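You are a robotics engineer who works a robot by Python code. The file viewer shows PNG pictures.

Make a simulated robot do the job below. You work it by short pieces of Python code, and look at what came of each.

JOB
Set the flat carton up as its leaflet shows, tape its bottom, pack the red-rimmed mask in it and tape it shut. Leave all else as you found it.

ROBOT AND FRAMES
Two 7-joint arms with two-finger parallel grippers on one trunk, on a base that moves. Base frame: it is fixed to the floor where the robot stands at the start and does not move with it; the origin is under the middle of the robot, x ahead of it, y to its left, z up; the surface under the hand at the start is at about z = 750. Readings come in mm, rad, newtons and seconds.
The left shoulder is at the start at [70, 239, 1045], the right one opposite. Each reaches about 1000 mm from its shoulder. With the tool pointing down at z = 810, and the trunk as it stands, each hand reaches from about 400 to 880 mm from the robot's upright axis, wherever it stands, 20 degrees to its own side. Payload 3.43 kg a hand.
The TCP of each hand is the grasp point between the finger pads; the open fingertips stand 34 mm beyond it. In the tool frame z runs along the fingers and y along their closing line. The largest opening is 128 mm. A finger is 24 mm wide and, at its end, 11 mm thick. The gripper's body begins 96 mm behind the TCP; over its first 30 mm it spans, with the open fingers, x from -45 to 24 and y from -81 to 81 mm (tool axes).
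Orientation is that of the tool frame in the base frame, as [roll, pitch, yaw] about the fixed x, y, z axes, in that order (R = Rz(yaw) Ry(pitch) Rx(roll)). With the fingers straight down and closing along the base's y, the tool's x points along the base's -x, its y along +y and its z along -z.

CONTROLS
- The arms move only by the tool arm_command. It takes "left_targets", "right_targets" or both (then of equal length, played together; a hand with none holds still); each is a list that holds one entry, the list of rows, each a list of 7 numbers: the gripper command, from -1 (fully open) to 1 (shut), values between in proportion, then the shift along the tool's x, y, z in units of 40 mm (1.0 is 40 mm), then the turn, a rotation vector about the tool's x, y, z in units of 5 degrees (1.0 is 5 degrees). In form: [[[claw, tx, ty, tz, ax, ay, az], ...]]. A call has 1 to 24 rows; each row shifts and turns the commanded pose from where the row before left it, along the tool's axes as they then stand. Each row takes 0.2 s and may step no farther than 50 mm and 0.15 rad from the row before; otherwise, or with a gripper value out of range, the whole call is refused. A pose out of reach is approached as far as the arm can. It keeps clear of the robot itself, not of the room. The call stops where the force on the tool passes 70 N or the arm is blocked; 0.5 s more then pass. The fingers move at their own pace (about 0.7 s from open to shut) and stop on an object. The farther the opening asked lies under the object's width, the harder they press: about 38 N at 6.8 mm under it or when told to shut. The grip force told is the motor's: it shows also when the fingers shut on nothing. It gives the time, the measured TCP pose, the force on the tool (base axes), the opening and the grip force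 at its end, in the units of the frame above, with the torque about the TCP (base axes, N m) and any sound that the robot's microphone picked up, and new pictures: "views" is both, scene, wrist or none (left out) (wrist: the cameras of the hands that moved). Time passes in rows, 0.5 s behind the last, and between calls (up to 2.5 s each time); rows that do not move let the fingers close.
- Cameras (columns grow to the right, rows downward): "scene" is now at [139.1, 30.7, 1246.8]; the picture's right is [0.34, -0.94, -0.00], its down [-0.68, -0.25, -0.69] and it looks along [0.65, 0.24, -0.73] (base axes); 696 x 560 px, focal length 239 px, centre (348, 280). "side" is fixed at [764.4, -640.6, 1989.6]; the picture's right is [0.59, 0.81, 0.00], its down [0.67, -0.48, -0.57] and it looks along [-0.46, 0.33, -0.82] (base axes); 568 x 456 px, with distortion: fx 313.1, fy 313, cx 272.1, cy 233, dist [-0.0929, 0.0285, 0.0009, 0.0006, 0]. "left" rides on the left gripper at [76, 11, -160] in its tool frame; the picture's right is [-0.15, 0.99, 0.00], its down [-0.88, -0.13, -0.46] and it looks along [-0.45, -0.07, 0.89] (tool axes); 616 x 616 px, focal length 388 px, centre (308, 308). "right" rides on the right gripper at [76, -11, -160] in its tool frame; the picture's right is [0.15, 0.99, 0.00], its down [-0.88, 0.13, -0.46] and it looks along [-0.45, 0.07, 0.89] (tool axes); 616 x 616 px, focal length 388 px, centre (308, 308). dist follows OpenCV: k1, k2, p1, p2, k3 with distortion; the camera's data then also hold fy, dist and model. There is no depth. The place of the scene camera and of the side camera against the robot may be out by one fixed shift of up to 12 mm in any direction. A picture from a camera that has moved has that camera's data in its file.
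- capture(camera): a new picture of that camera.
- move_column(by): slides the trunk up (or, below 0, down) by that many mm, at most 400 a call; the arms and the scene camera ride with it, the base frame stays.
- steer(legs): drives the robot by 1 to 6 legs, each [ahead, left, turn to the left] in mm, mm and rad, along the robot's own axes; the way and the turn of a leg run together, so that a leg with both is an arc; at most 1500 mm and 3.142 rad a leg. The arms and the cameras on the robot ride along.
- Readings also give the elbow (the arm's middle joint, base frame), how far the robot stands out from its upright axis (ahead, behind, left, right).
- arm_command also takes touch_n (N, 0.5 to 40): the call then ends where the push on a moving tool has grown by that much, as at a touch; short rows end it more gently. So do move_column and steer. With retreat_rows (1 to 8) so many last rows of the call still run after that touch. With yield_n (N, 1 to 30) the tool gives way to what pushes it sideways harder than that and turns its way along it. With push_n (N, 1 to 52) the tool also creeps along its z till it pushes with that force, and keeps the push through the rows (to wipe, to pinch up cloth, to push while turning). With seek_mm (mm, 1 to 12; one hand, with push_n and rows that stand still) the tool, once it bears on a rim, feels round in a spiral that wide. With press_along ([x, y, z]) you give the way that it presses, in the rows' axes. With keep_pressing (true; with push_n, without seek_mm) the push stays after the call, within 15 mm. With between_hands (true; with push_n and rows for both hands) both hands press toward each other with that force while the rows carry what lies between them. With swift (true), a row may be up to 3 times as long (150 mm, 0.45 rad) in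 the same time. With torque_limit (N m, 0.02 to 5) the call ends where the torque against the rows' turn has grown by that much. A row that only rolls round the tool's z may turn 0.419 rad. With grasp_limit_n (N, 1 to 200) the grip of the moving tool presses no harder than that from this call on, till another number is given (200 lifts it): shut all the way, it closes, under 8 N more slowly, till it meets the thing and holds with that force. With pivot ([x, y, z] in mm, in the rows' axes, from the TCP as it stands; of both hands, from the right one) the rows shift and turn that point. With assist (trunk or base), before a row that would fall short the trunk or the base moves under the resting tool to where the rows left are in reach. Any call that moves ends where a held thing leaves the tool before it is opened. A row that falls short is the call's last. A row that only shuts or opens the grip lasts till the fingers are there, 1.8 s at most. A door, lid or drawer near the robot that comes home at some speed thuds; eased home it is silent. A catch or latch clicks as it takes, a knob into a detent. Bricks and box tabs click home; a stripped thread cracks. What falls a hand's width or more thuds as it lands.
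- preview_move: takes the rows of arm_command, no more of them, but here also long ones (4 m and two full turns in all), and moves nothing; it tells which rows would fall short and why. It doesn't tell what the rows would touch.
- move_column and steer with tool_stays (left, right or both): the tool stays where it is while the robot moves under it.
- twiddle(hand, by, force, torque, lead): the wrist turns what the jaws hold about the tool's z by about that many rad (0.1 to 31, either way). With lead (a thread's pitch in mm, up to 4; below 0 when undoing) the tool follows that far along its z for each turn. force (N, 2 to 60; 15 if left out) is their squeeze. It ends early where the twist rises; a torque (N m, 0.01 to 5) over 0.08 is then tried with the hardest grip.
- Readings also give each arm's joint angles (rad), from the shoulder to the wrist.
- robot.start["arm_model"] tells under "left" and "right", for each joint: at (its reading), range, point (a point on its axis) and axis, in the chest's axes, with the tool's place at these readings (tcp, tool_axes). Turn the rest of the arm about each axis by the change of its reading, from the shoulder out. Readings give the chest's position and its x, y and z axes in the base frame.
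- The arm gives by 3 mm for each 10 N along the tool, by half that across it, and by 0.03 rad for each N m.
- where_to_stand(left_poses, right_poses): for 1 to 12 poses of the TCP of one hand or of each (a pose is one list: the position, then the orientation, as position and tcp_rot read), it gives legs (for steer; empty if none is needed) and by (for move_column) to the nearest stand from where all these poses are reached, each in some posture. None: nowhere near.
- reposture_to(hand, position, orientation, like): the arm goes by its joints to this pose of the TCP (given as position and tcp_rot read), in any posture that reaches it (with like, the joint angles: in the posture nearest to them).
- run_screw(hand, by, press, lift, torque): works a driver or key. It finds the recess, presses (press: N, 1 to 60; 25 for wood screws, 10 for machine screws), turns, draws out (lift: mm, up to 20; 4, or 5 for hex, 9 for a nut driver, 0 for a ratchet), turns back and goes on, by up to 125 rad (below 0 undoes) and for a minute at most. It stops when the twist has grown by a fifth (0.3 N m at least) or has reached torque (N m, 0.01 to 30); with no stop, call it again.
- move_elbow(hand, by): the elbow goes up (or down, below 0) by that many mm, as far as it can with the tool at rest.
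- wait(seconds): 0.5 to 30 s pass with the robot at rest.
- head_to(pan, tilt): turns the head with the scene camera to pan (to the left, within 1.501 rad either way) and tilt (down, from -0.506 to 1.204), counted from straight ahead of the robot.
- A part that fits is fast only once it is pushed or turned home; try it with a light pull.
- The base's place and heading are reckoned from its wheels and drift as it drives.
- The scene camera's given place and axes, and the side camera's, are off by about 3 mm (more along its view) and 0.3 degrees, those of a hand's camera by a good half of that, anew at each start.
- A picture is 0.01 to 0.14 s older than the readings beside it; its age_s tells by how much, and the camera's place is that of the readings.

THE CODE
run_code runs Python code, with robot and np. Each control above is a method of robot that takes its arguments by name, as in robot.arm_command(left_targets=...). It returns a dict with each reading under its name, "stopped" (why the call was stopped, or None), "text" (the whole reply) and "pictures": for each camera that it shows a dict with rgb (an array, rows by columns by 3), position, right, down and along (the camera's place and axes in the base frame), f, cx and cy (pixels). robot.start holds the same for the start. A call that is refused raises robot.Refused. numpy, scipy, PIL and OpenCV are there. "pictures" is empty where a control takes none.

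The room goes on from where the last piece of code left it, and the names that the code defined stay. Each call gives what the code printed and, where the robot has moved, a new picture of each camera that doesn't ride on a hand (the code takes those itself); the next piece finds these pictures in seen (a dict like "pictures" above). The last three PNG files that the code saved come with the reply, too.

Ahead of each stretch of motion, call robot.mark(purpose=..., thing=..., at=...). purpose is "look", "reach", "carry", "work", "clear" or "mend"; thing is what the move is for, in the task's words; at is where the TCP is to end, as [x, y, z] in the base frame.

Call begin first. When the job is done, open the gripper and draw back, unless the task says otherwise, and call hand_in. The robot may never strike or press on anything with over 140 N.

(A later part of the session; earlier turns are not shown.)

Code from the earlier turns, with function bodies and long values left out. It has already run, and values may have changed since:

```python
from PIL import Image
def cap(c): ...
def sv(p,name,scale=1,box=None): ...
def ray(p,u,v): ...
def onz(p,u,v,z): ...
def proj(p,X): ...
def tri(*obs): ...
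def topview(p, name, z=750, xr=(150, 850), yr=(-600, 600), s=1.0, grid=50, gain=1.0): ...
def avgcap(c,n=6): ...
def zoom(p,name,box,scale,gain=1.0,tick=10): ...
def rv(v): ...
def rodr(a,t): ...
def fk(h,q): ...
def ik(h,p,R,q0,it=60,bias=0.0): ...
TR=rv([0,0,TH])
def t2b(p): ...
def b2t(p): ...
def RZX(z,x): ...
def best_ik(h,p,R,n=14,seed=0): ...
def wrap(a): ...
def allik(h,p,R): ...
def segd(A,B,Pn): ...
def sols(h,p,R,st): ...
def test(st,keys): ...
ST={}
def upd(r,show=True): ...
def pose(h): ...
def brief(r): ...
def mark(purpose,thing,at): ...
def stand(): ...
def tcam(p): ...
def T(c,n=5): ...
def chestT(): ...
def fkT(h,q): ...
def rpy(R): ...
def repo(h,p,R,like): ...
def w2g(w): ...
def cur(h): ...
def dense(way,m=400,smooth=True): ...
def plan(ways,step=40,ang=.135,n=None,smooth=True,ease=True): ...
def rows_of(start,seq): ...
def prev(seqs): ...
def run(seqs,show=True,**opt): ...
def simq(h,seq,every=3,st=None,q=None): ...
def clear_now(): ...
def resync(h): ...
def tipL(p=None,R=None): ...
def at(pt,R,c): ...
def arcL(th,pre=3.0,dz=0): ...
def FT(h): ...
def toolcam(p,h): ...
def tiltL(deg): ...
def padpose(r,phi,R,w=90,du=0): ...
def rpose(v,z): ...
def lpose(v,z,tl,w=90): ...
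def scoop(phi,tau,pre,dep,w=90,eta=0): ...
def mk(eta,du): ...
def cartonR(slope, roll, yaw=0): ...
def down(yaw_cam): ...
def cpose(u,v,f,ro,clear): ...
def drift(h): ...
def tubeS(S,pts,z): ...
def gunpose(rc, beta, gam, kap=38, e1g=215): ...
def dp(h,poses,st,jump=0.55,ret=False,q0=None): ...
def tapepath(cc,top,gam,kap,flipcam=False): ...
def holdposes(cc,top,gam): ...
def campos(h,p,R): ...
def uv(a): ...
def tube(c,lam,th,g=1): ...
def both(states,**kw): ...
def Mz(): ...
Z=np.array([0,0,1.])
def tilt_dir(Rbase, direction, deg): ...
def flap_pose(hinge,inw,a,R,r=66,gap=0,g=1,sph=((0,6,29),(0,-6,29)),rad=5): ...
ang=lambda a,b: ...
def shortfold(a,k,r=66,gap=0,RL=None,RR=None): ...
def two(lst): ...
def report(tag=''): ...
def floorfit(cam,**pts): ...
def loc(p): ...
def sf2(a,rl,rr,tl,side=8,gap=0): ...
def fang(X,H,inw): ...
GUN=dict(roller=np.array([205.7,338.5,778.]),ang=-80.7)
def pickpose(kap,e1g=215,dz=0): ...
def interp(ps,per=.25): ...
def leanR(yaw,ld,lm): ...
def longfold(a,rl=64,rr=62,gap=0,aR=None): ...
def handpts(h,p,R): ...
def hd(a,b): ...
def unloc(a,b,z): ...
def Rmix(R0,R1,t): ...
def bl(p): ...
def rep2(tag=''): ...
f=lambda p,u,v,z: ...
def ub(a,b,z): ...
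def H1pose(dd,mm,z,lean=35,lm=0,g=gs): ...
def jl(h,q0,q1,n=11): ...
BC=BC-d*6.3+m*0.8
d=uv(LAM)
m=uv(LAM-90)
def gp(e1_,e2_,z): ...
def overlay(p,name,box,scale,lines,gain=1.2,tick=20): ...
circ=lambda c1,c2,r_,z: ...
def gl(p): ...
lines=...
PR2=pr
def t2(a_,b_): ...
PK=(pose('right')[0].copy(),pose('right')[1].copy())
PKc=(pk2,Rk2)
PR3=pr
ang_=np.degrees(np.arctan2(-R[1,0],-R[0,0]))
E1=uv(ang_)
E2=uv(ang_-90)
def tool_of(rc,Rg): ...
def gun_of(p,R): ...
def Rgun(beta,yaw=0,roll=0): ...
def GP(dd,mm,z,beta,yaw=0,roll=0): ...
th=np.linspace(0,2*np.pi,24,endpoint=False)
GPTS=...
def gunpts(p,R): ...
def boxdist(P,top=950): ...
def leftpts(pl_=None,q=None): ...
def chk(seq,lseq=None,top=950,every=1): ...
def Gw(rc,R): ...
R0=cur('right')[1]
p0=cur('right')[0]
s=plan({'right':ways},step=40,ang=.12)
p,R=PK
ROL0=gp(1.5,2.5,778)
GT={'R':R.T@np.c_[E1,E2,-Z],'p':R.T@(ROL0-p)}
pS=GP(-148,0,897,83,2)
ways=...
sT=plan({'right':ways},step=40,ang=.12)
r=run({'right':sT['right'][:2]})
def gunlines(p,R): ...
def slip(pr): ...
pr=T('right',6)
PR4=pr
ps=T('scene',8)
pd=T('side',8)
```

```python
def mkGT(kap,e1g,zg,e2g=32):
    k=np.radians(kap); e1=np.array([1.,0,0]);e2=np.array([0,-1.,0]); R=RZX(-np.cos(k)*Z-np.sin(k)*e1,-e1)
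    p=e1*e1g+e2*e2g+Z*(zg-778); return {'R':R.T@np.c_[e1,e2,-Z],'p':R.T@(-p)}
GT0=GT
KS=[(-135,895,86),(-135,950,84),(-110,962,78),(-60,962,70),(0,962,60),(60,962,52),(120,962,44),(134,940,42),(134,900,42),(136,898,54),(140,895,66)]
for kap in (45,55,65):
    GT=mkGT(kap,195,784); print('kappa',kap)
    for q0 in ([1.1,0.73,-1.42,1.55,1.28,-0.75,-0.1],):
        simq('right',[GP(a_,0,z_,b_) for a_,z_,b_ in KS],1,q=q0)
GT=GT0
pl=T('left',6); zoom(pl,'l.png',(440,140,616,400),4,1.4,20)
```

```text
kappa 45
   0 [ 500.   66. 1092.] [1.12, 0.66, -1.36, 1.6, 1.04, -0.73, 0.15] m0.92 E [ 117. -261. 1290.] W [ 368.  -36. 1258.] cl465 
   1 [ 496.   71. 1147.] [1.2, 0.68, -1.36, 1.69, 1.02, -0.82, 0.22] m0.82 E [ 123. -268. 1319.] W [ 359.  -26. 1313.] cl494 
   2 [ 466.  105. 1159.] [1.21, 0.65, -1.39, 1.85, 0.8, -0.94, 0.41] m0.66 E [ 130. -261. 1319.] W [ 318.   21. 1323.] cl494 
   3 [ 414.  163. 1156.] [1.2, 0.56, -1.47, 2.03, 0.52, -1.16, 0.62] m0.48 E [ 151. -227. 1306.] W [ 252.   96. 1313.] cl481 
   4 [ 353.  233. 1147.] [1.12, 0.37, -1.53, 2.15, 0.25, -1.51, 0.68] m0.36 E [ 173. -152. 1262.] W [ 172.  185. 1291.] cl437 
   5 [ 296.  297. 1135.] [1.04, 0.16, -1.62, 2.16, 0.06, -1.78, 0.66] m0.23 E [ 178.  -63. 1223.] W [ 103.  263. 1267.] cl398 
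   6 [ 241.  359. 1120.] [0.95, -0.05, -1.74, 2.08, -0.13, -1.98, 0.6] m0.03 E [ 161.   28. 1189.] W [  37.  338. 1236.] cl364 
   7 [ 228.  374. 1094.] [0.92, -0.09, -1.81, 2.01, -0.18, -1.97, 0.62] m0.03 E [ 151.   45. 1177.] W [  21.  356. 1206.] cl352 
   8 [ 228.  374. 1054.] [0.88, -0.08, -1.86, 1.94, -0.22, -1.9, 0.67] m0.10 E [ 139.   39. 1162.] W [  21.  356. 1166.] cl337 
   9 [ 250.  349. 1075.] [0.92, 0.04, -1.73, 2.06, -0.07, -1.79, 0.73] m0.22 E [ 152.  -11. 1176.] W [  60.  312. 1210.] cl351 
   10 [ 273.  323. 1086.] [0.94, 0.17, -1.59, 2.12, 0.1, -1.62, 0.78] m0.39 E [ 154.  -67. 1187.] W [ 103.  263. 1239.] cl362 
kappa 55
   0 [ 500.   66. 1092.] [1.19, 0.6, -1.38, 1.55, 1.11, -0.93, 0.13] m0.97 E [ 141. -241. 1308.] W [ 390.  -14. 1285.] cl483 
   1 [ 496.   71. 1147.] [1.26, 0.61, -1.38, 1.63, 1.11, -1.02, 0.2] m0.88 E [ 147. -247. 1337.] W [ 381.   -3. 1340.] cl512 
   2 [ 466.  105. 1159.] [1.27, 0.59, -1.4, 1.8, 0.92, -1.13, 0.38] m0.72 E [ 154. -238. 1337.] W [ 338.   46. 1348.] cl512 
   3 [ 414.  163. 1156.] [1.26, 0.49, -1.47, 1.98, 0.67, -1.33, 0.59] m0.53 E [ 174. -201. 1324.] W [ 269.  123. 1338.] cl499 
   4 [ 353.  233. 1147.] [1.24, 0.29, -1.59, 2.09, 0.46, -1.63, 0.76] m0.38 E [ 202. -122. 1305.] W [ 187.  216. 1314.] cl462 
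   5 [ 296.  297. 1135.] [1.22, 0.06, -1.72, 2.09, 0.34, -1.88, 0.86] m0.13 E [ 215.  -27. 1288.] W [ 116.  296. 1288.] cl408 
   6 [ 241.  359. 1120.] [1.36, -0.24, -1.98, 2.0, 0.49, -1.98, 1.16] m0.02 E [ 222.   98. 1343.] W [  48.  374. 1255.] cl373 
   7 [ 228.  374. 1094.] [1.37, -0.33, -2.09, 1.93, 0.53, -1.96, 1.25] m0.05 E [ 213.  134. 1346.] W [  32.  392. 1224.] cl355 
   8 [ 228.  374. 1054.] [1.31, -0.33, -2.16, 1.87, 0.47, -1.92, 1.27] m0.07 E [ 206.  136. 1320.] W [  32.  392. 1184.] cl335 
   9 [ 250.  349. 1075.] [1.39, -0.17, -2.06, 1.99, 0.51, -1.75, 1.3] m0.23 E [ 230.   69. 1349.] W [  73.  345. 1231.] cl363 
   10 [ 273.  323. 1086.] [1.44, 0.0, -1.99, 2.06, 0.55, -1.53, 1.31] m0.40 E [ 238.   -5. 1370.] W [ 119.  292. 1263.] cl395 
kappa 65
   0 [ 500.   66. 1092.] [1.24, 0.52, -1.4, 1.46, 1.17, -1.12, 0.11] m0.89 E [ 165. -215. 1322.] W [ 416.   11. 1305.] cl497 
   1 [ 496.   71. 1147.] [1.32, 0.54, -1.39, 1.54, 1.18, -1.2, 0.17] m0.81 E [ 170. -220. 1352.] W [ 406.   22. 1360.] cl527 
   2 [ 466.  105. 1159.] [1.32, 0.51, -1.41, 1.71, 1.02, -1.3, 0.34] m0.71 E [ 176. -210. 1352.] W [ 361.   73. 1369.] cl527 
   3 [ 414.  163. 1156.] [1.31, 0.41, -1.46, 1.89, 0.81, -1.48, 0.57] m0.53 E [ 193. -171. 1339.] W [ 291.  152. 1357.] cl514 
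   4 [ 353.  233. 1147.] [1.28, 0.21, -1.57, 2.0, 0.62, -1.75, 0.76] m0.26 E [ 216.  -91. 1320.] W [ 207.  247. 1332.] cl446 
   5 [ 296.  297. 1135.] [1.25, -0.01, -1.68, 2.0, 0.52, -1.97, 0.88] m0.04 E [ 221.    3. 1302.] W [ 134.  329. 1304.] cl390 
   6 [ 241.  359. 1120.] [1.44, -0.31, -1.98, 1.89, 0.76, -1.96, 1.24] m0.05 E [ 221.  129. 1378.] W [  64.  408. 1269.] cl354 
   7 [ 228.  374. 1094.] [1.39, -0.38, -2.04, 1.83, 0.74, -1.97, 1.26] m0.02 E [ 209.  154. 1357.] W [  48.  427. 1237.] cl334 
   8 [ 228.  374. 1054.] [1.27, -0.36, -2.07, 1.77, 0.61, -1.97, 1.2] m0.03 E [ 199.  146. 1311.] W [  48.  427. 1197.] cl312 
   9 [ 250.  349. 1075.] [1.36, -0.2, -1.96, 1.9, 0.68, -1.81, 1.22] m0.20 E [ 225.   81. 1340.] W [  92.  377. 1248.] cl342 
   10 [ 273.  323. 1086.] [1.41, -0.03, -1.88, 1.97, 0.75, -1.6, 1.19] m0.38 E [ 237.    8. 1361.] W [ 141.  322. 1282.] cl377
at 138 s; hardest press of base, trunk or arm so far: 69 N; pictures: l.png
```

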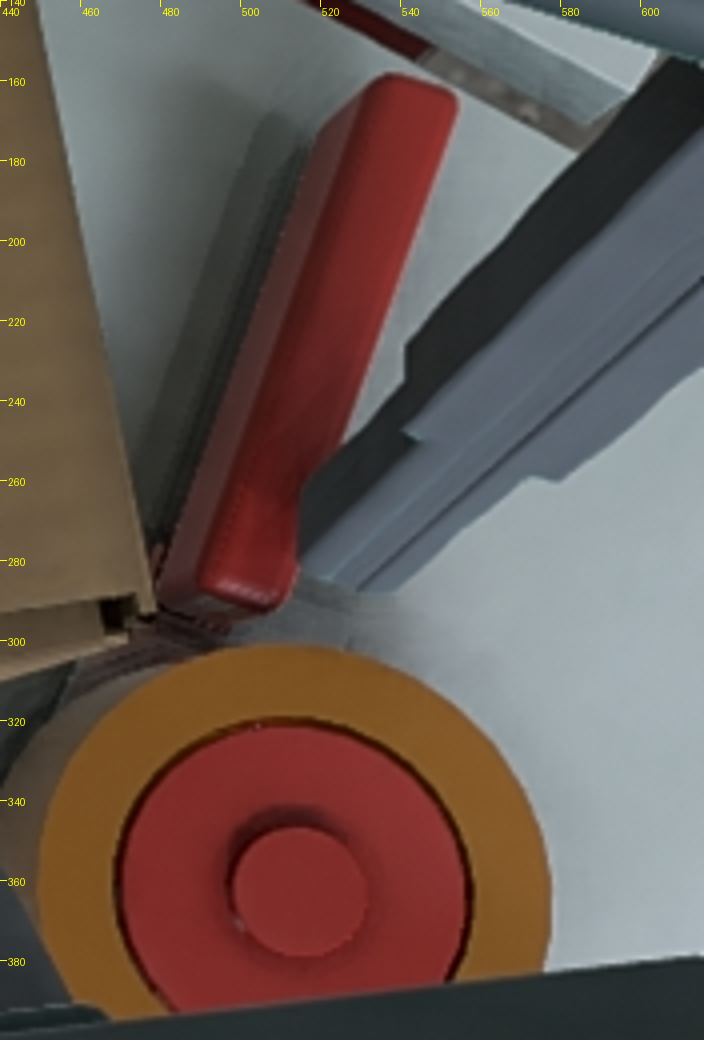

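```python
s4=lambda x,y:(100+x/2.4,y/2.4)
print('PR4 roll',gl(onz(PR4,*s4(468.5,322),803)),'plate corner',gl(onz(PR4,*s4(375,656),754)),'side',gl(onz(PR4,*s4(601,545),754)),gl(onz(PR4,*s4(712,145),754)),'plate left',gl(onz(PR4,*s4(385,580),754)))
s3=lambda x,y:(x/1.8,y/1.8)
print('PR3 plate corner',gl(onz(PR3,*s3(424,456),754)),'side',gl(onz(PR3,*s3(634,345),754)),gl(onz(PR3,*s3(722,5),754)))
print('PR2 plate corner',gl(onz(PR2,*s3(449,420),754)),'side',gl(onz(PR2,*s3(626,325),754)),gl(onz(PR2,*s3(714,12),754)))
sl=lambda x,y:(440+x/4,140+y/4)
X,e_=tri((pl,*sl(295,886)),(PR4,*s4(473,322)));print('core centre',gl(X),e_)
X,e_=tri((pl,*sl(299,892)),(PR4,*s4(476,316)));print('knob centre',gl(X),e_)
for z in (790,795,800):
    print(z,'top edges',[gl(onz(pl,*sl(*q),z)).tolist() for q in[(368,85),(198,580),(458,100),(290,590)]])
for z in (752,758,765):
    print(z,'bottom edge',[gl(onz(pl,*sl(*q),z)).tolist() for q in[(317,135),(160,585)]])
```

```text
PR4 roll [122.5  54.5 803. ] plate corner [197.9  62.1 754. ] side [153.3   5.5 754. ] [ 31.4  -3.6 754. ] plate left [176.5  63.6 754. ]
PR3 plate corner [182.9  68.1 754. ] side [138.6  10.4 754. ] [ 25.3  -1.9 754. ]
PR2 plate corner [183.6  66.7 754. ] side [139.1   7.9 754. ] [ 14.7  -9.9 754. ]
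core centre [123.2  53.5 805. ] [0.028916542446717444, 0.028916542446749065]
knob centre [122.3  53.4 807. ] [0.5017351930233372, 0.501735193023285]
790 top edges [[306.1, 6.3, 790.0], [181.7, 14.3, 790.0], [310.2, 26.4, 790.0], [187.6, 33.9, 790.0]]
795 top edges [[303.0, 5.0, 795.0], [180.3, 12.8, 795.0], [307.0, 24.8, 795.0], [186.1, 32.2, 795.0]]
800 top edges [[299.9, 3.7, 800.0], [178.9, 11.4, 800.0], [303.9, 23.2, 800.0], [184.6, 30.5, 800.0]]
752 bottom edge [[312.4, 9.5, 752.0], [187.4, 17.1, 752.0]]
758 bottom edge [[308.9, 8.0, 758.0], [185.8, 15.5, 758.0]]
765 bottom edge [[304.9, 6.3, 765.0], [183.9, 13.6, 765.0]]
at 138 s; hardest press of base, trunk or arm so far: 69 N; pictures: none, as the robot has not moved
```

```python
GUN0=dict(GUN)
rc=gp(122.7,55.2,778); an=-77.4
GUN={'roller':rc-uv(an)*105.5-uv(an-90)*60.5,'ang':an}; print(GUN)
def pickpose(kap,e1g,zg):
    e1=uv(GUN['ang']); k=np.radians(kap); return gp(e1g,34.5,zg),RZX(-np.cos(k)*Z-np.sin(k)*e1,-e1)
pk,Rk=pickpose(40,208,787.5); print(pk,gl(pose('right')[0]))
p0,R0=cur('right')
G46=w2g(46)
s={'right':[(p0+Z*2,Rmix(R0,Rk,.3),G46),(pk-Rk[:,2]*62,Rmix(R0,Rk,.9),G46),(pk-Rk[:,2]*42,Rk,G46),(pk-Rk[:,2]*16,Rk,G46),(pk,Rk,G46),(pk,Rk,G46)]}
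for p_,R_,g_ in s['right']: print(gl(p_),min((p_+R_@np.array([x,0,34.]))[2] for x in(-12,12)).round(1))
chk(s['right'][-1:])
mark('mend','tape gun',pk)
r=run(s)
pr=T('right',4)
circ=lambda c1,c2,r_,z:[gp(c1+r_*np.cos(t),c2+r_*np.sin(t),z) for t in np.linspace(0,2*np.pi,40)]
lines=[circ(0,0,12,802),circ(105.5,60.5,54,803),[gp(167,23.5,795),gp(293,23.5,795),gp(293,45.5,795),gp(167,45.5,795),gp(167,23.5,795)]]
overlay(pr,'r.png',(0,0,616,450),1.8,lines,1.1,50)
pl=T('left',4); zoom(pl,'l.png',(440,140,616,400),4,1.4,20)
```

```text
{'roller': array([207.1, 324.6, 778. ]), 'ang': -77.4}
[218.8 114.1 787.5] [197.6  43.8 838.2]
[195.7  43.6 842.7] 807.5
[247.9  34.5 835. ] 801.0
[235.   34.5 819.7] 785.9
[218.3  34.5 799.8] 766.0
[208.   34.5 787.5] 753.7
[208.   34.5 787.5] 753.7
0 roller [206. 316. 814.] box gun 28 hand 47 | left 166 arm 287 | umax 326 zmin 749
Traceback (most recent call last):
  File "code95", line 13, in <module>
    r=run(s)
  File "code19", line 44, in run
    r=upd(robot.arm_command(**kw,**opt),False)
          ~~~~~~~~~~~~~~~~~^^^^^^^^^^^^
Refused: row 2 steps farther than a row can; nothing moved
at 138 s; hardest press of base, trunk or arm so far: 69 N; pictures: scene, side
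```

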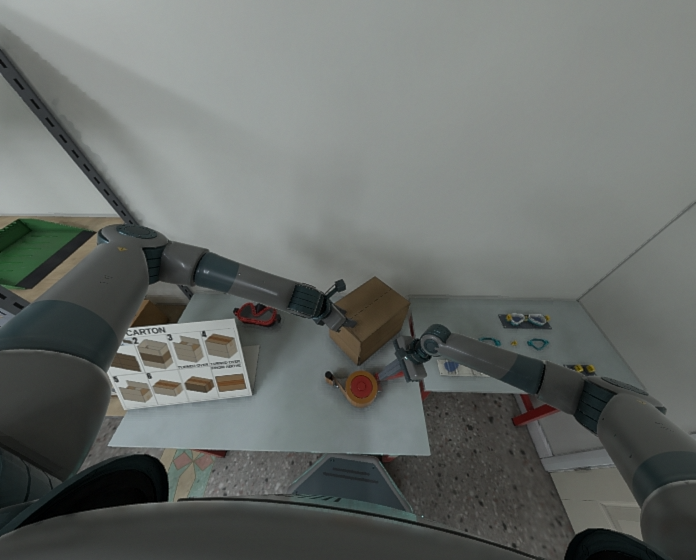

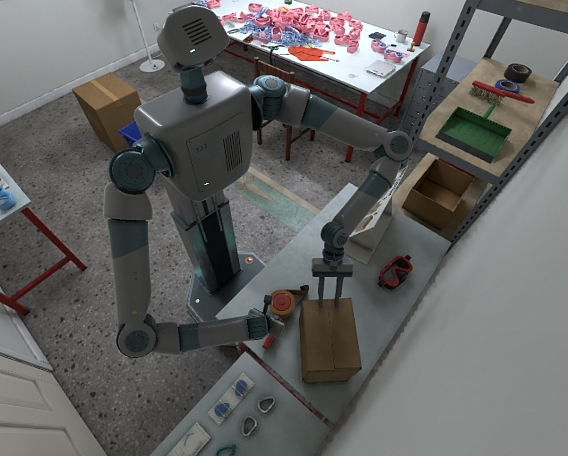

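```python
s={'right':[(gp(202,40,840),Rmix(R0,Rk,.35),G46),(gp(208,34.5,838),Rmix(R0,Rk,.85),G46),(gp(210,34.5,824),Rk,G46),(gp(210,34.5,802),Rk,G46),(pk,Rk,G46),(pk,Rk,G46)]}
r=run(s)
pr=T('right',4)
circ=lambda c1,c2,r_,z:[gp(c1+r_*np.cos(t),c2+r_*np.sin(t),z) for t in np.linspace(0,2*np.pi,40)]
lines=[circ(0,0,12,802),circ(105.5,60.5,54,803),[gp(167,23.5,795),gp(293,23.5,795),gp(293,45.5,795),gp(167,45.5,795),gp(167,23.5,795)]]
overlay(pr,'r.png',(0,0,616,450),1.8,lines,1.1,50)
pl=T('left',4); zoom(pl,'l.png',(440,140,616,400),4,1.4,20); print(gl(pose('right')[0]))
```

```text
t 139.9 stopped: None
  left [331.4 267.  983.3] z [0.35, -0.4, -0.85] x [0.55, -0.64, 0.53] F [-2.   3.4 16.2] T [-0.02, 0.05, 0.0] w 44.5 g 0.8 
     q [1.32, 0.6, -2.01, 1.98, -2.58, 0.8, 1.08] E [ 234.  664. 1335.]
  right [219.7 113.8 787.2] z [-0.14, 0.62, -0.77] x [-0.16, 0.75, 0.64] F [-0.1  0.2  0.7] T [-0.0, -0.02, 0.02] w 45.5 g 0.1 
     q [0.6, 0.56, -1.3, 1.34, 1.6, -0.91, 1.66] E [  17. -216. 1134.]
   right joints allow a turn about the tool's z of: [1.396, -4.538] | hardest press of base, trunk or arm so far: 69 N | stops so far: 1
   err right [ 0.9 -0.3 -0.3] [-0.007, 0.004, -0.0]
[208.5  33.7 787.2]
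at 140 s; hardest press of base, trunk or arm so far: 69 N; pictures: scene, side, r.png, l.png
```

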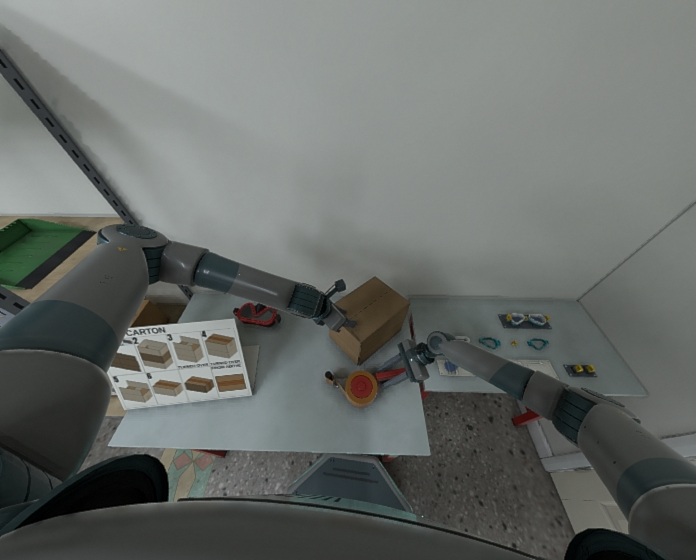

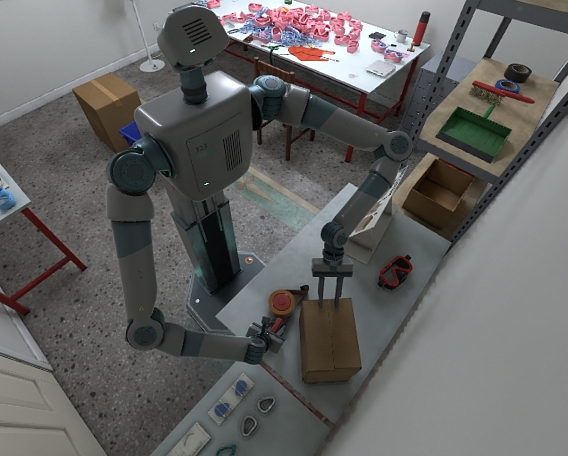

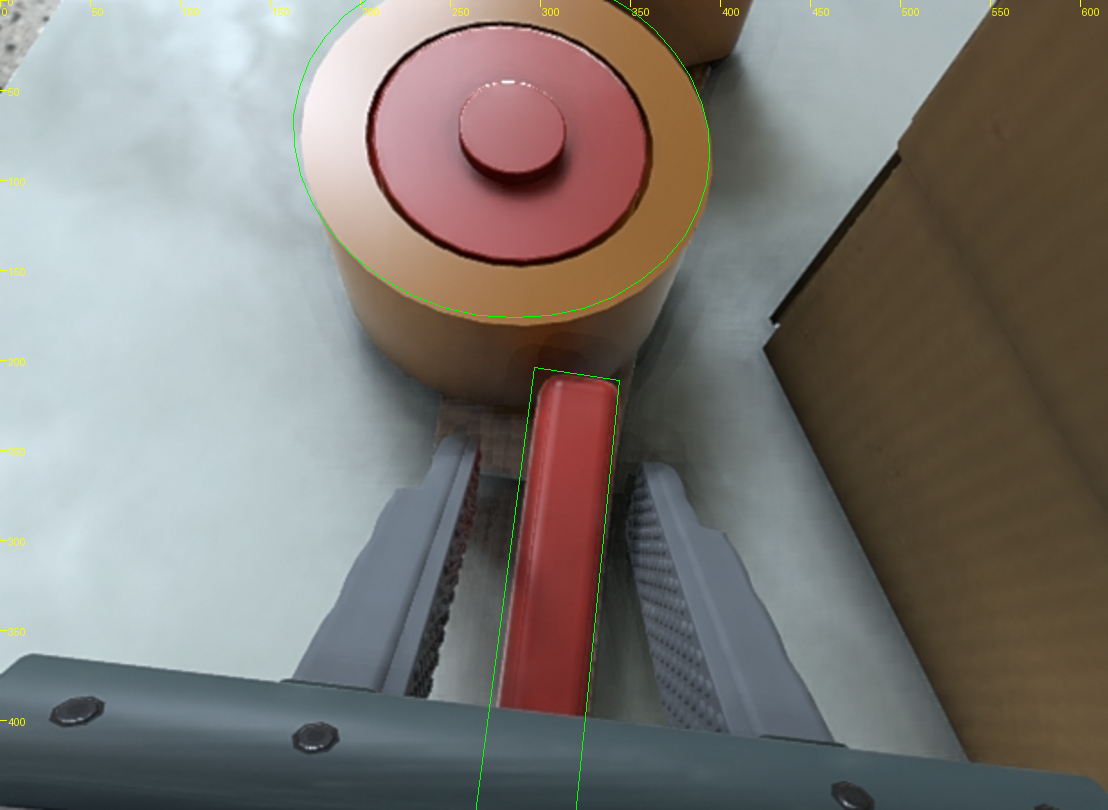

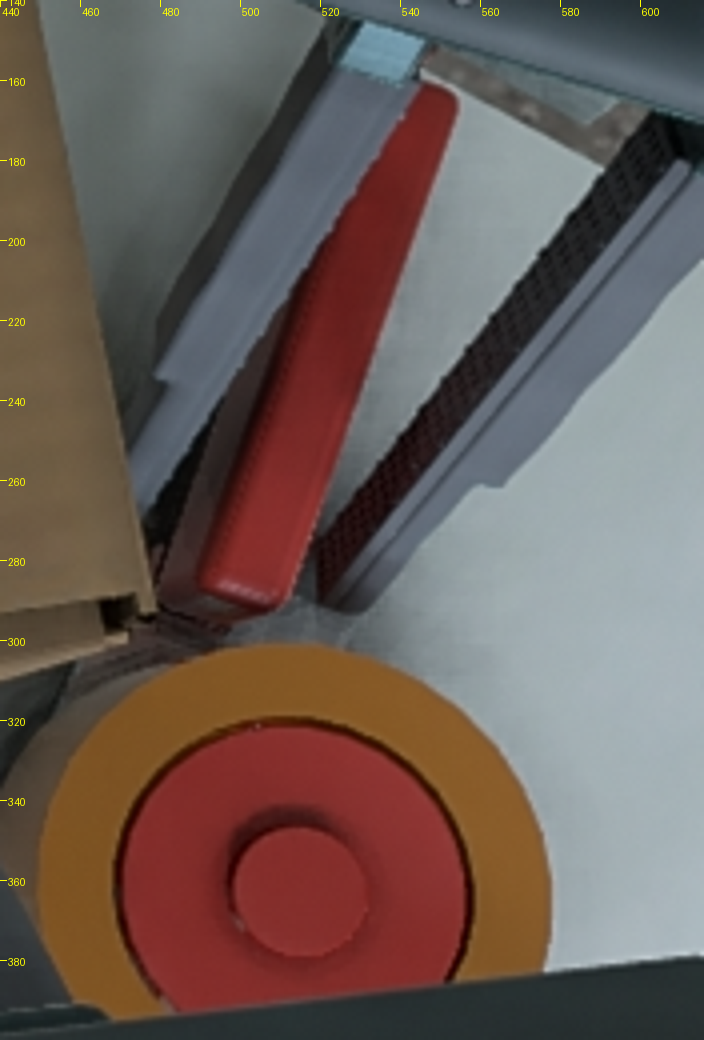

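```python
def gr(tag=''):
    F=FT('right');Tq=np.array(ST['right_torque'])@TR;e1=uv(GUN['ang']);e2=uv(GUN['ang']-90)
    print(tag,gl(pose('right')[0]),'F(e1,e2,z)',np.round([F@e1,F@e2,F[2]],1),'T',np.round([Tq@e1,Tq@e2,Tq[2]],2).tolist(),'w',ST['right_gripper_width'],ST['right_finger_force'],'tilt %.1f'%np.degrees(np.arccos(-pose('right')[1][2,2])))
r=run({'right':[(pk,Rk,1.0)]*3},show=False); gr('closed'); PR3=T('right',3); PL3=T('left',3); PK=(pose('right')[0].copy(),pose('right')[1].copy())
r=run({'right':[(pk+Z*3,Rk,1.0),(pk+Z*6,Rk,1.0)]},show=False); gr('+6 '+str(r['stopped']))
pr=T('right',3); slip(pr); pl=T('left',3); zoom(pl,'l.png',(440,140,616,400),4,1.4,20)
```

```text
closed [208.4  33.6 787.5] F(e1,e2,z) [ 0.9 -0.8  2.1] T [0.22, -0.43, -0.07] w 21.8 37.9 tilt 39.6
+6 None [208.1  36.4 791. ] F(e1,e2,z) [-0.1 -0.2 -3.6] T [0.09, 0.35, 0.01] w 21.8 38.2 tilt 39.0
at 142 s; hardest press of base, trunk or arm so far: 69 N; pictures: scene, side, slip.png, l.png
```

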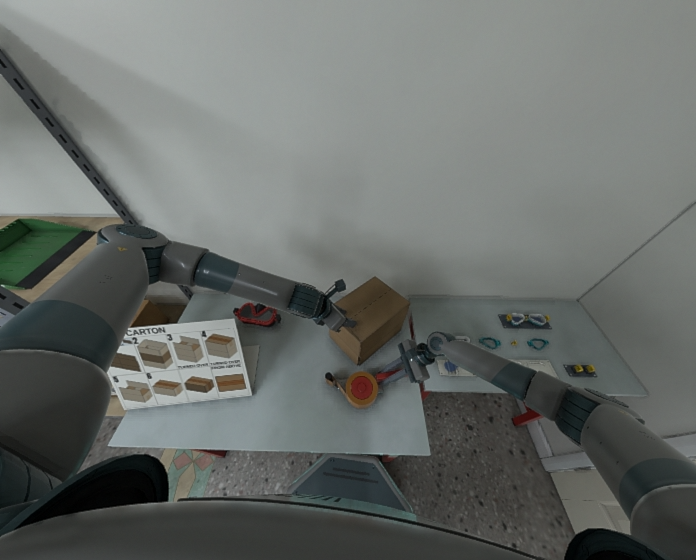

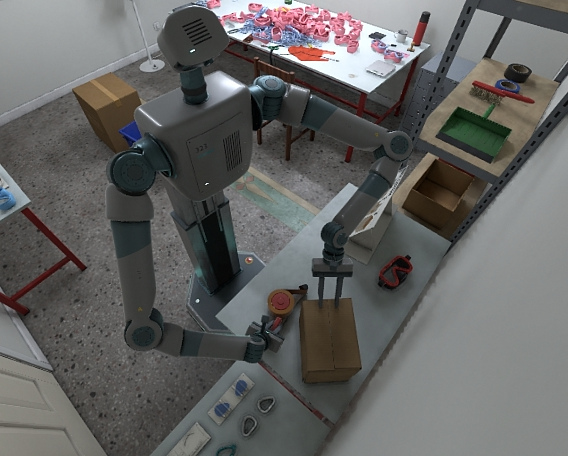

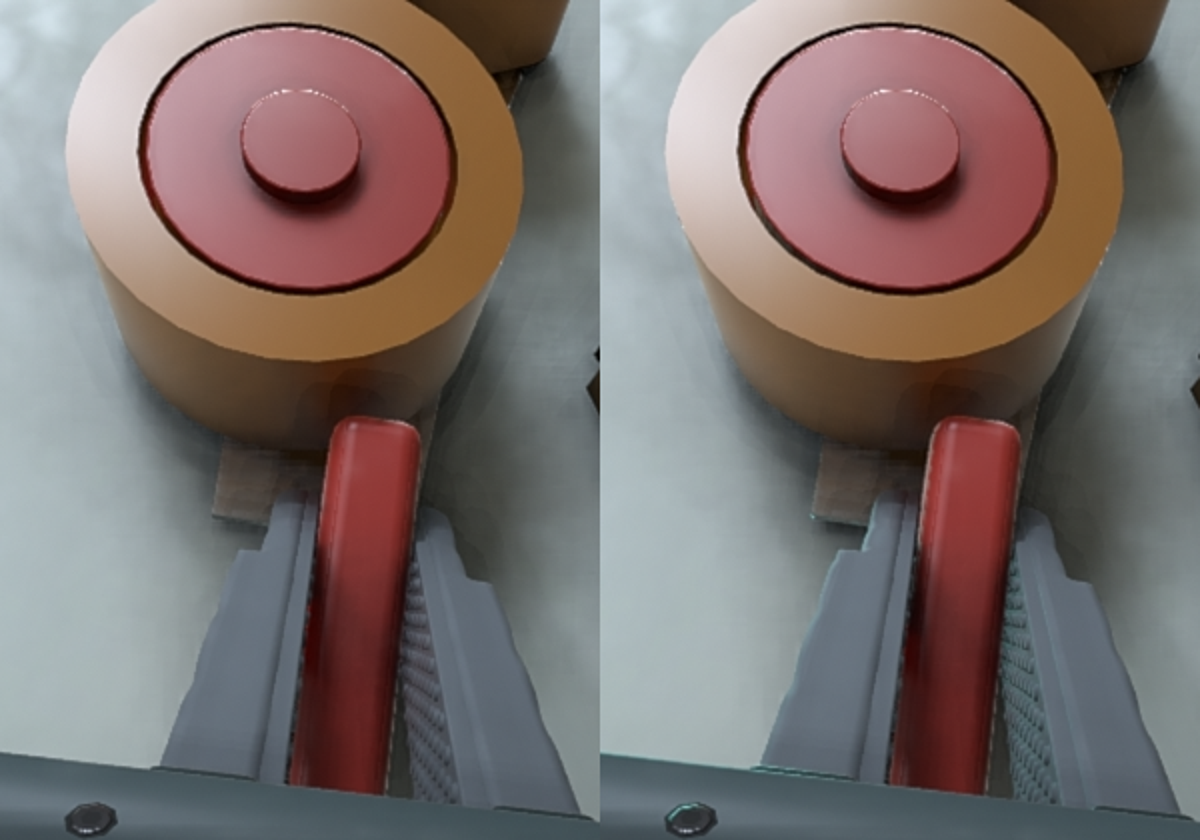

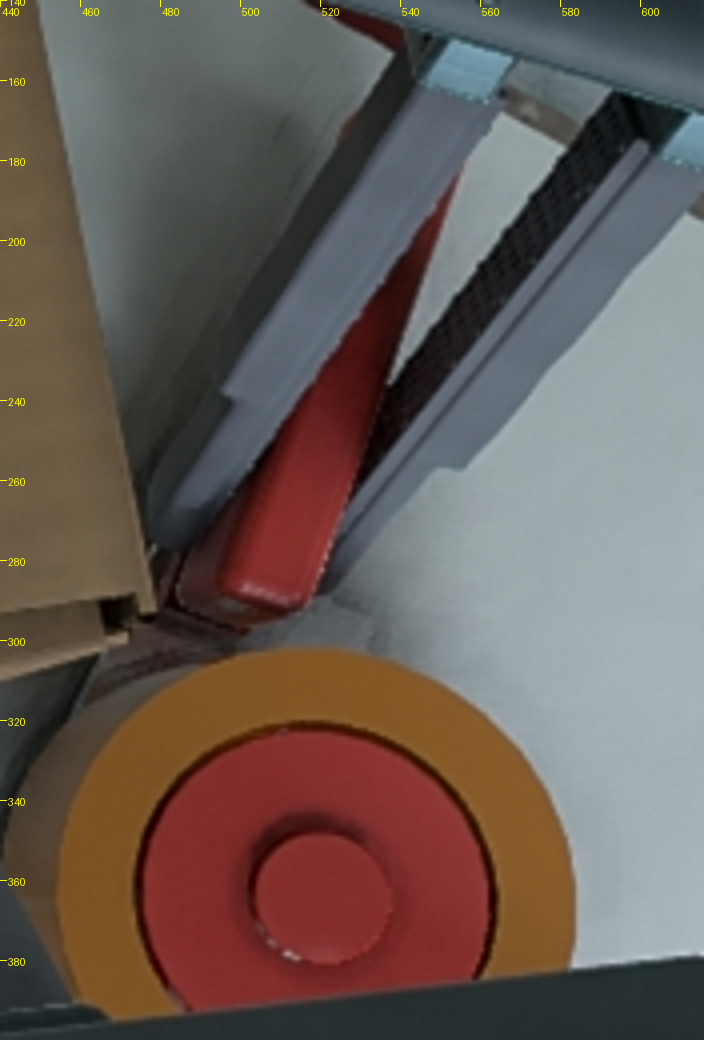

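```python
p,R=PK; E1=uv(GUN['ang']);E2=uv(GUN['ang']-90)
# gun frame in the tool frame: aligned with the pads
k=np.radians(39.6); GT=mkGT(39.6,208.4-1.5,787.5,34.5); print(GT, gl(gun_of(*PK)[0]))
PKc=(pk.copy(),Rk.copy())
mark('carry','tape gun',GP(-148,0,897,83,2)[0])
r=run({'right':[(pk+Z*z_,Rk,1.0) for z_ in (11,19,29,39,45)]},show=False); gr('+45 '+str(r['stopped']))
pr=T('right',3); slip(pr)
```

```text
{'R': array([[-0.8,  0. , -0.6],
       [ 0. , -1. ,  0. ],
       [-0.6,  0. ,  0.8]]), 'p': array([153.4,  34.5, 139.2])} [  1.5  -1.3 778. ]
+45 None [209.5  35.2 832.3] F(e1,e2,z) [-0.3  1.  -4.4] T [0.1, 0.36, 0.0] w 21.8 37.9 tilt 40.0
at 145 s; hardest press of base, trunk or arm so far: 69 N; pictures: scene, side, slip.png
```

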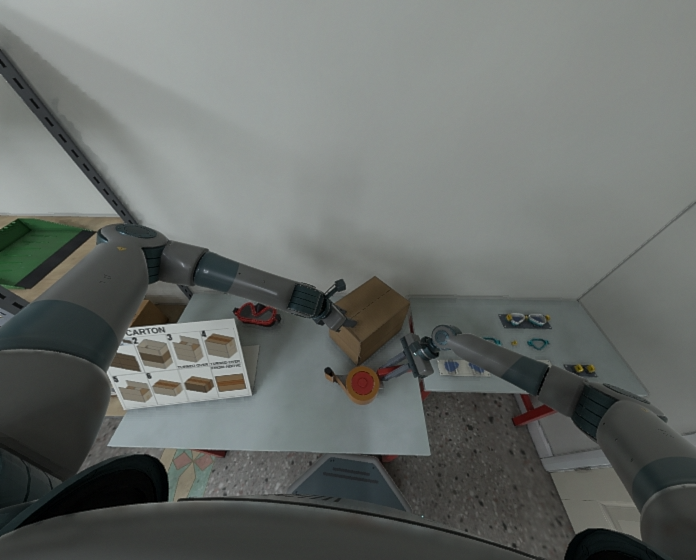

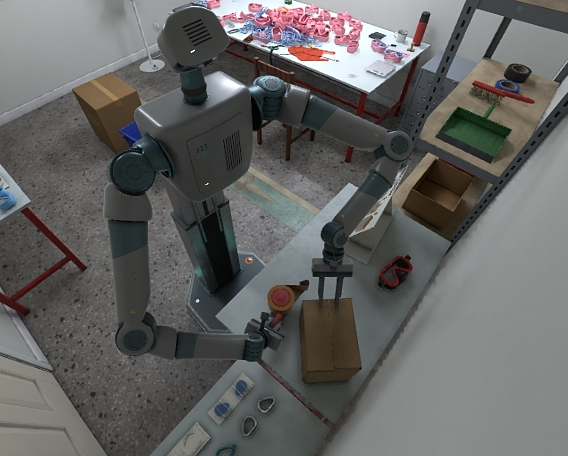

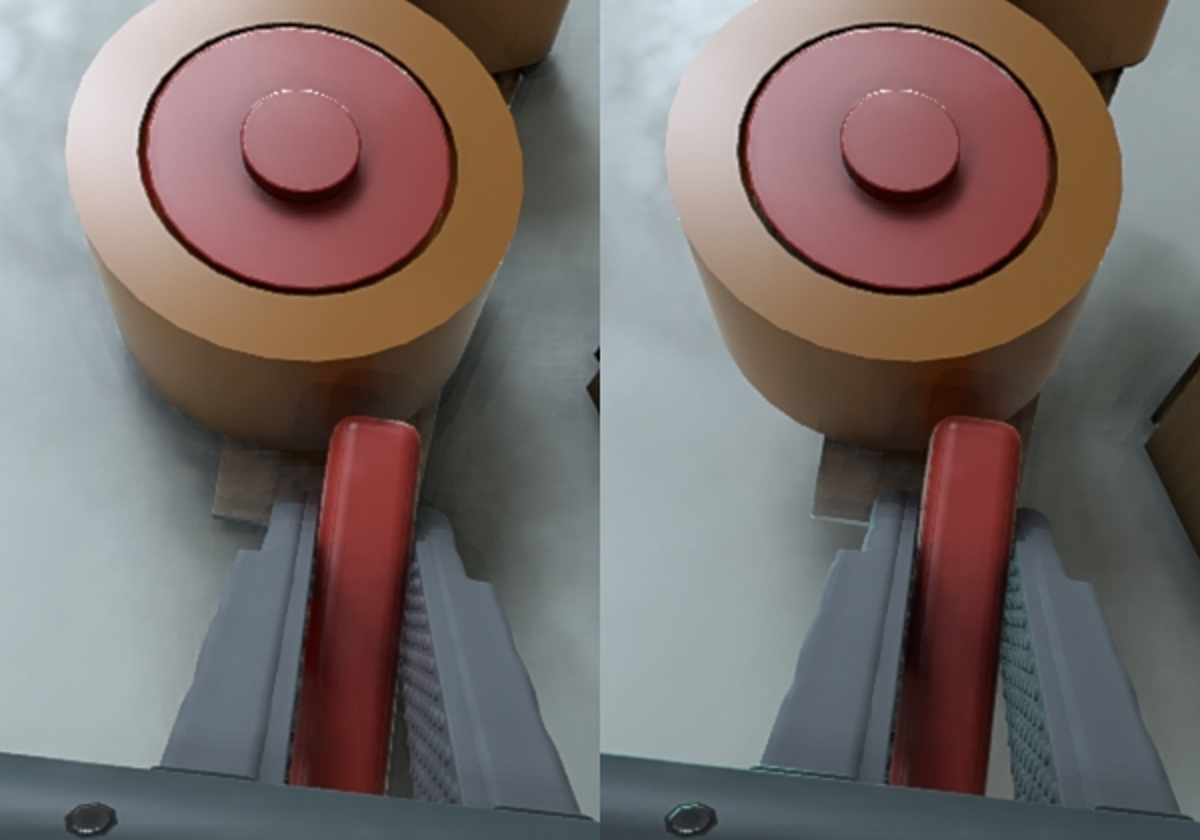

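```python
p0,R0=cur('right')
pS=GP(-149,0,897,83,2)
ways=[Gw((196,190,850),Rmix(R0,pS[1],.17)),Gw((290,25,880),Rmix(R0,pS[1],.5)),Gw((425,-24,898),Rmix(R0,pS[1],.85)),GP(-168,-42,898,82,2),pS]
sT=plan({'right':ways},step=32,ang=.10); print(len(sT['right']))
chk(sT['right'],every=2); prev(sT); q_=simq('right',sT['right'],6)
simq('right',[GP(a_,0,z_,b_) for a_,z_,b_ in KS],1,q=q_)
# wall position: room corner/wall line from the side camera
pd=T('side',4); zoom(pd,'s2.png',(300,230,520,456),4,1.3,20)
```

```text
28
0 roller [204. 309. 827.] box gun 29 hand 54 | left 147 arm 268 | umax 330 zmin 798
2 roller [196. 247. 839.] box gun 42 hand 80 | left 148 arm 289 | umax 344 zmin 808
4 roller [196. 191. 850.] box gun 49 hand 105 | left 156 arm 301 | umax 359 zmin 818
6 roller [205. 146. 858.] box gun 68 hand 124 | left 170 arm 317 | umax 375 zmin 827
8 roller [227. 100. 866.] box gun 80 hand 116 | left 187 arm 337 | umax 398 zmin 839
10 roller [256.  59. 873.] box gun 83 hand 115 | left 204 arm 360 | umax 433 zmin 848
12 roller [285.  29. 879.] box gun 75 hand 118 | left 219 arm 381 | umax 463 zmin 855
14 roller [311.  10. 882.] box gun 65 hand 122 | left 232 arm 387 | umax 481 zmin 859
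16 roller [342.  -6. 888.] box gun 55 hand 131 | left 242 arm 382 | umax 497 zmin 867
18 roller [375. -16. 894.] box gun 41 hand 143 | left 252 arm 377 | umax 509 zmin 876
20 roller [407. -23. 898.] box gun 36 hand 151 | left 263 arm 371 | umax 513 zmin 882
22 roller [437. -21. 898.] box gun 45 hand 151 | left 267 arm 354 | umax 531 zmin 883
24 roller [465.   8. 898.] box gun 38 hand 140 | left 224 arm 310 | umax 553 zmin 885
26 roller [494.  59. 898.] box gun 19 hand 130 | left 179 arm 267 | umax 579 zmin 886
27 roller [502.  73. 897.] box gun 13 hand 129 | left 173 arm 260 | umax 587 zmin 885
rows 28 | every row is in reach
   0 [222. 100. 838.] [0.67, 0.65, -1.34, 1.5, 1.59, -0.92, 1.75] m1.01 E [  22. -249. 1161.] W [ 253.  -45. 1022.] cl336 
   6 [285. -38. 919.] [0.73, 0.83, -1.14, 1.6, 1.46, -1.11, 1.28] m0.90 E [   3. -311. 1216.] W [ 285. -146. 1129.] cl391 
   12 [ 389. -102. 1006.] [0.93, 0.87, -1.16, 1.54, 1.41, -1.09, 0.76] m0.92 E [  33. -325. 1270.] W [ 338. -187. 1220.] cl445 
   18 [ 454.  -85. 1076.] [1.04, 0.87, -1.21, 1.59, 1.31, -0.92, 0.36] m0.92 E [  50. -326. 1297.] W [ 349. -169. 1270.] cl472 
   24 [ 477.   -9. 1107.] [1.04, 0.82, -1.25, 1.69, 1.11, -0.69, 0.04] m0.83 E [  63. -313. 1289.] W [ 335. -114. 1263.] cl464 
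   27 [ 501.   60. 1107.] [1.1, 0.7, -1.34, 1.63, 1.01, -0.64, 0.09] m0.88 E [ 104. -274. 1287.] W [ 357.  -52. 1256.] cl462 
   0 [ 499.   62. 1104.] [1.09, 0.7, -1.34, 1.64, 1.02, -0.64, 0.15] m0.88 E [ 104. -274. 1286.] W [ 356.  -50. 1254.] cl461 
   1 [ 494.   68. 1159.] [1.18, 0.72, -1.34, 1.73, 0.99, -0.73, 0.23] m0.78 E [ 110. -282. 1314.] W [ 348.  -41. 1309.] cl489 
   2 [ 463.  103. 1172.] [1.19, 0.7, -1.37, 1.89, 0.74, -0.85, 0.44] m0.62 E [ 117. -274. 1314.] W [ 306.    6. 1319.] cl489 
   3 [ 411.  162. 1168.] [1.18, 0.6, -1.46, 2.08, 0.45, -1.09, 0.64] m0.44 E [ 139. -242. 1301.] W [ 240.   80. 1310.] cl476 
   4 [ 348.  234. 1158.] [1.1, 0.41, -1.53, 2.2, 0.18, -1.45, 0.68] m0.31 E [ 164. -167. 1257.] W [ 161.  169. 1289.] cl432 
   5 [ 290.  299. 1146.] [1.03, 0.19, -1.63, 2.22, -0.02, -1.73, 0.65] m0.28 E [ 173.  -77. 1217.] W [  93.  247. 1265.] cl392 
   6 [ 234.  362. 1131.] [0.94, -0.02, -1.75, 2.14, -0.2, -1.93, 0.58] m0.08 E [ 160.   16. 1183.] W [  26.  323. 1235.] cl358 
   7 [ 221.  377. 1104.] [0.91, -0.06, -1.82, 2.07, -0.25, -1.93, 0.6] m0.08 E [ 150.   34. 1172.] W [  11.  340. 1205.] cl347 
   8 [ 221.  377. 1064.] [0.87, -0.05, -1.87, 2.0, -0.3, -1.86, 0.65] m0.15 E [ 138.   27. 1157.] W [  11.  340. 1165.] cl332 
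   9 [ 244.  351. 1086.] [0.91, 0.07, -1.74, 2.11, -0.15, -1.74, 0.72] m0.26 E [ 149.  -25. 1171.] W [  49.  296. 1207.] cl346 
   10 [ 269.  323. 1098.] [0.92, 0.2, -1.6, 2.17, 0.02, -1.57, 0.78] m0.34 E [ 147.  -81. 1181.] W [  92.  248. 1235.] cl356
at 145 s; hardest press of base, trunk or arm so far: 69 N; pictures: scene, side, s2.png
```

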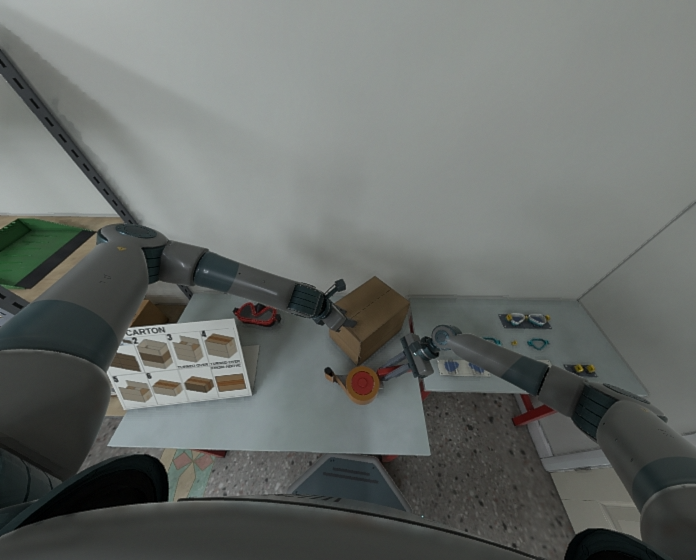

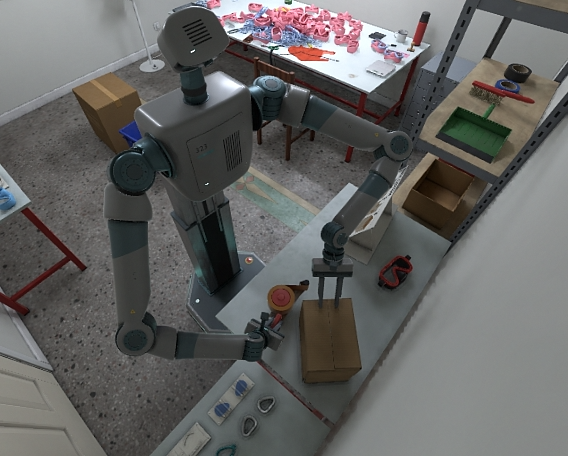

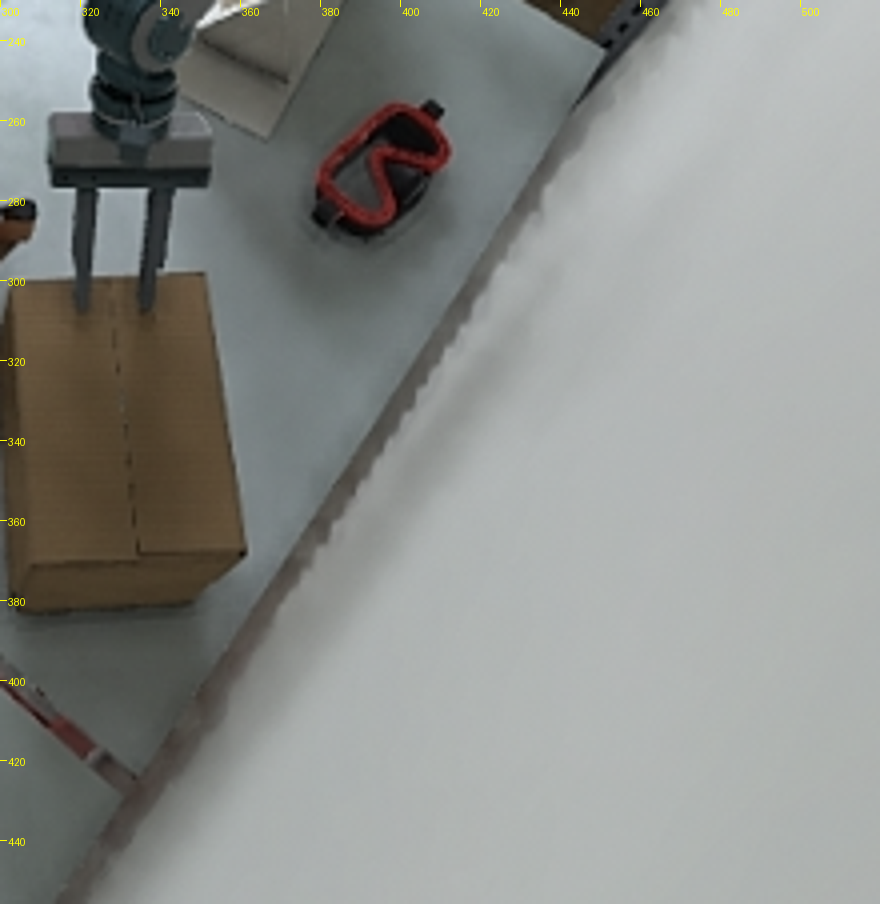

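```python
pS=GP(-152,0,897,81,2)
ways=[Gw((196,190,850),Rmix(R0,pS[1],.17)),Gw((290,25,880),Rmix(R0,pS[1],.5)),Gw((425,-24,898),Rmix(R0,pS[1],.85)),GP(-170,-42,898,81,2),pS]
sT=plan({'right':ways},step=32,ang=.10,n=24); chk(sT['right'][-4:])
r=run(sT); rep2()
pr=T('right',3); slip(pr)
pd=T('side',8); overlay(pd,'s2.png',(270,320,400,450),7,gunlines(*pose('right')),1.4,10)
ps=T('scene',8); overlay(ps,'s1.png',(350,190,480,340),6,gunlines(*pose('right')),1.3,10)
```

```text
0 roller [459.  -1. 898.] box gun 41 hand 141 | left 229 arm 316 | umax 547 zmin 884
1 roller [478.  22. 898.] box gun 36 hand 135 | left 201 arm 289 | umax 562 zmin 886
2 roller [495.  54. 898.] box gun 23 hand 130 | left 175 arm 263 | umax 577 zmin 886
3 roller [504.  71. 897.] box gun 16 hand 128 | left 165 arm 253 | umax 586 zmin 885
t 150.0 stopped: None
  left [331.6 267.  983.3] z [0.35, -0.41, -0.85] x [0.55, -0.65, 0.53] F [-2.   4.1 17. ] T [-0.04, 0.06, -0.01] w 44.5 g 1.0 
     q [1.32, 0.6, -2.01, 1.98, -2.58, 0.8, 1.08] E [ 234.  664. 1335.]
  right [ 496.6   63.3 1106.1] z [0.62, 0.46, -0.64] x [-0.39, -0.53, -0.76] F [ 0.1 -0.2 -4.4] T [0.07, 0.13, 0.01] w 21.8 g 37.7 
     q [1.04, 0.7, -1.27, 1.67, 0.94, -0.7, 0.1] E [  93. -273. 1273.]
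   right joints allow a turn about the tool's z of: [4.014, -5.236] | hardest press of base, trunk or arm so far: 69 N | stops so far: 1
   err right [-1.8  0.1 -0.6] [-0.002, 0.008, -0.002]
 left tip [ 90.9   0.2 954.5] F(d,m,z) [ 4.4  1.2 17. ] || right tip [-155.2   15.4 1084.5] F(d,m,z) [-0.2 -0.1 -4.4]
at 150 s; hardest press of base, trunk or arm so far: 69 N; pictures: scene, side, slip.png, s2.png, s1.png
```

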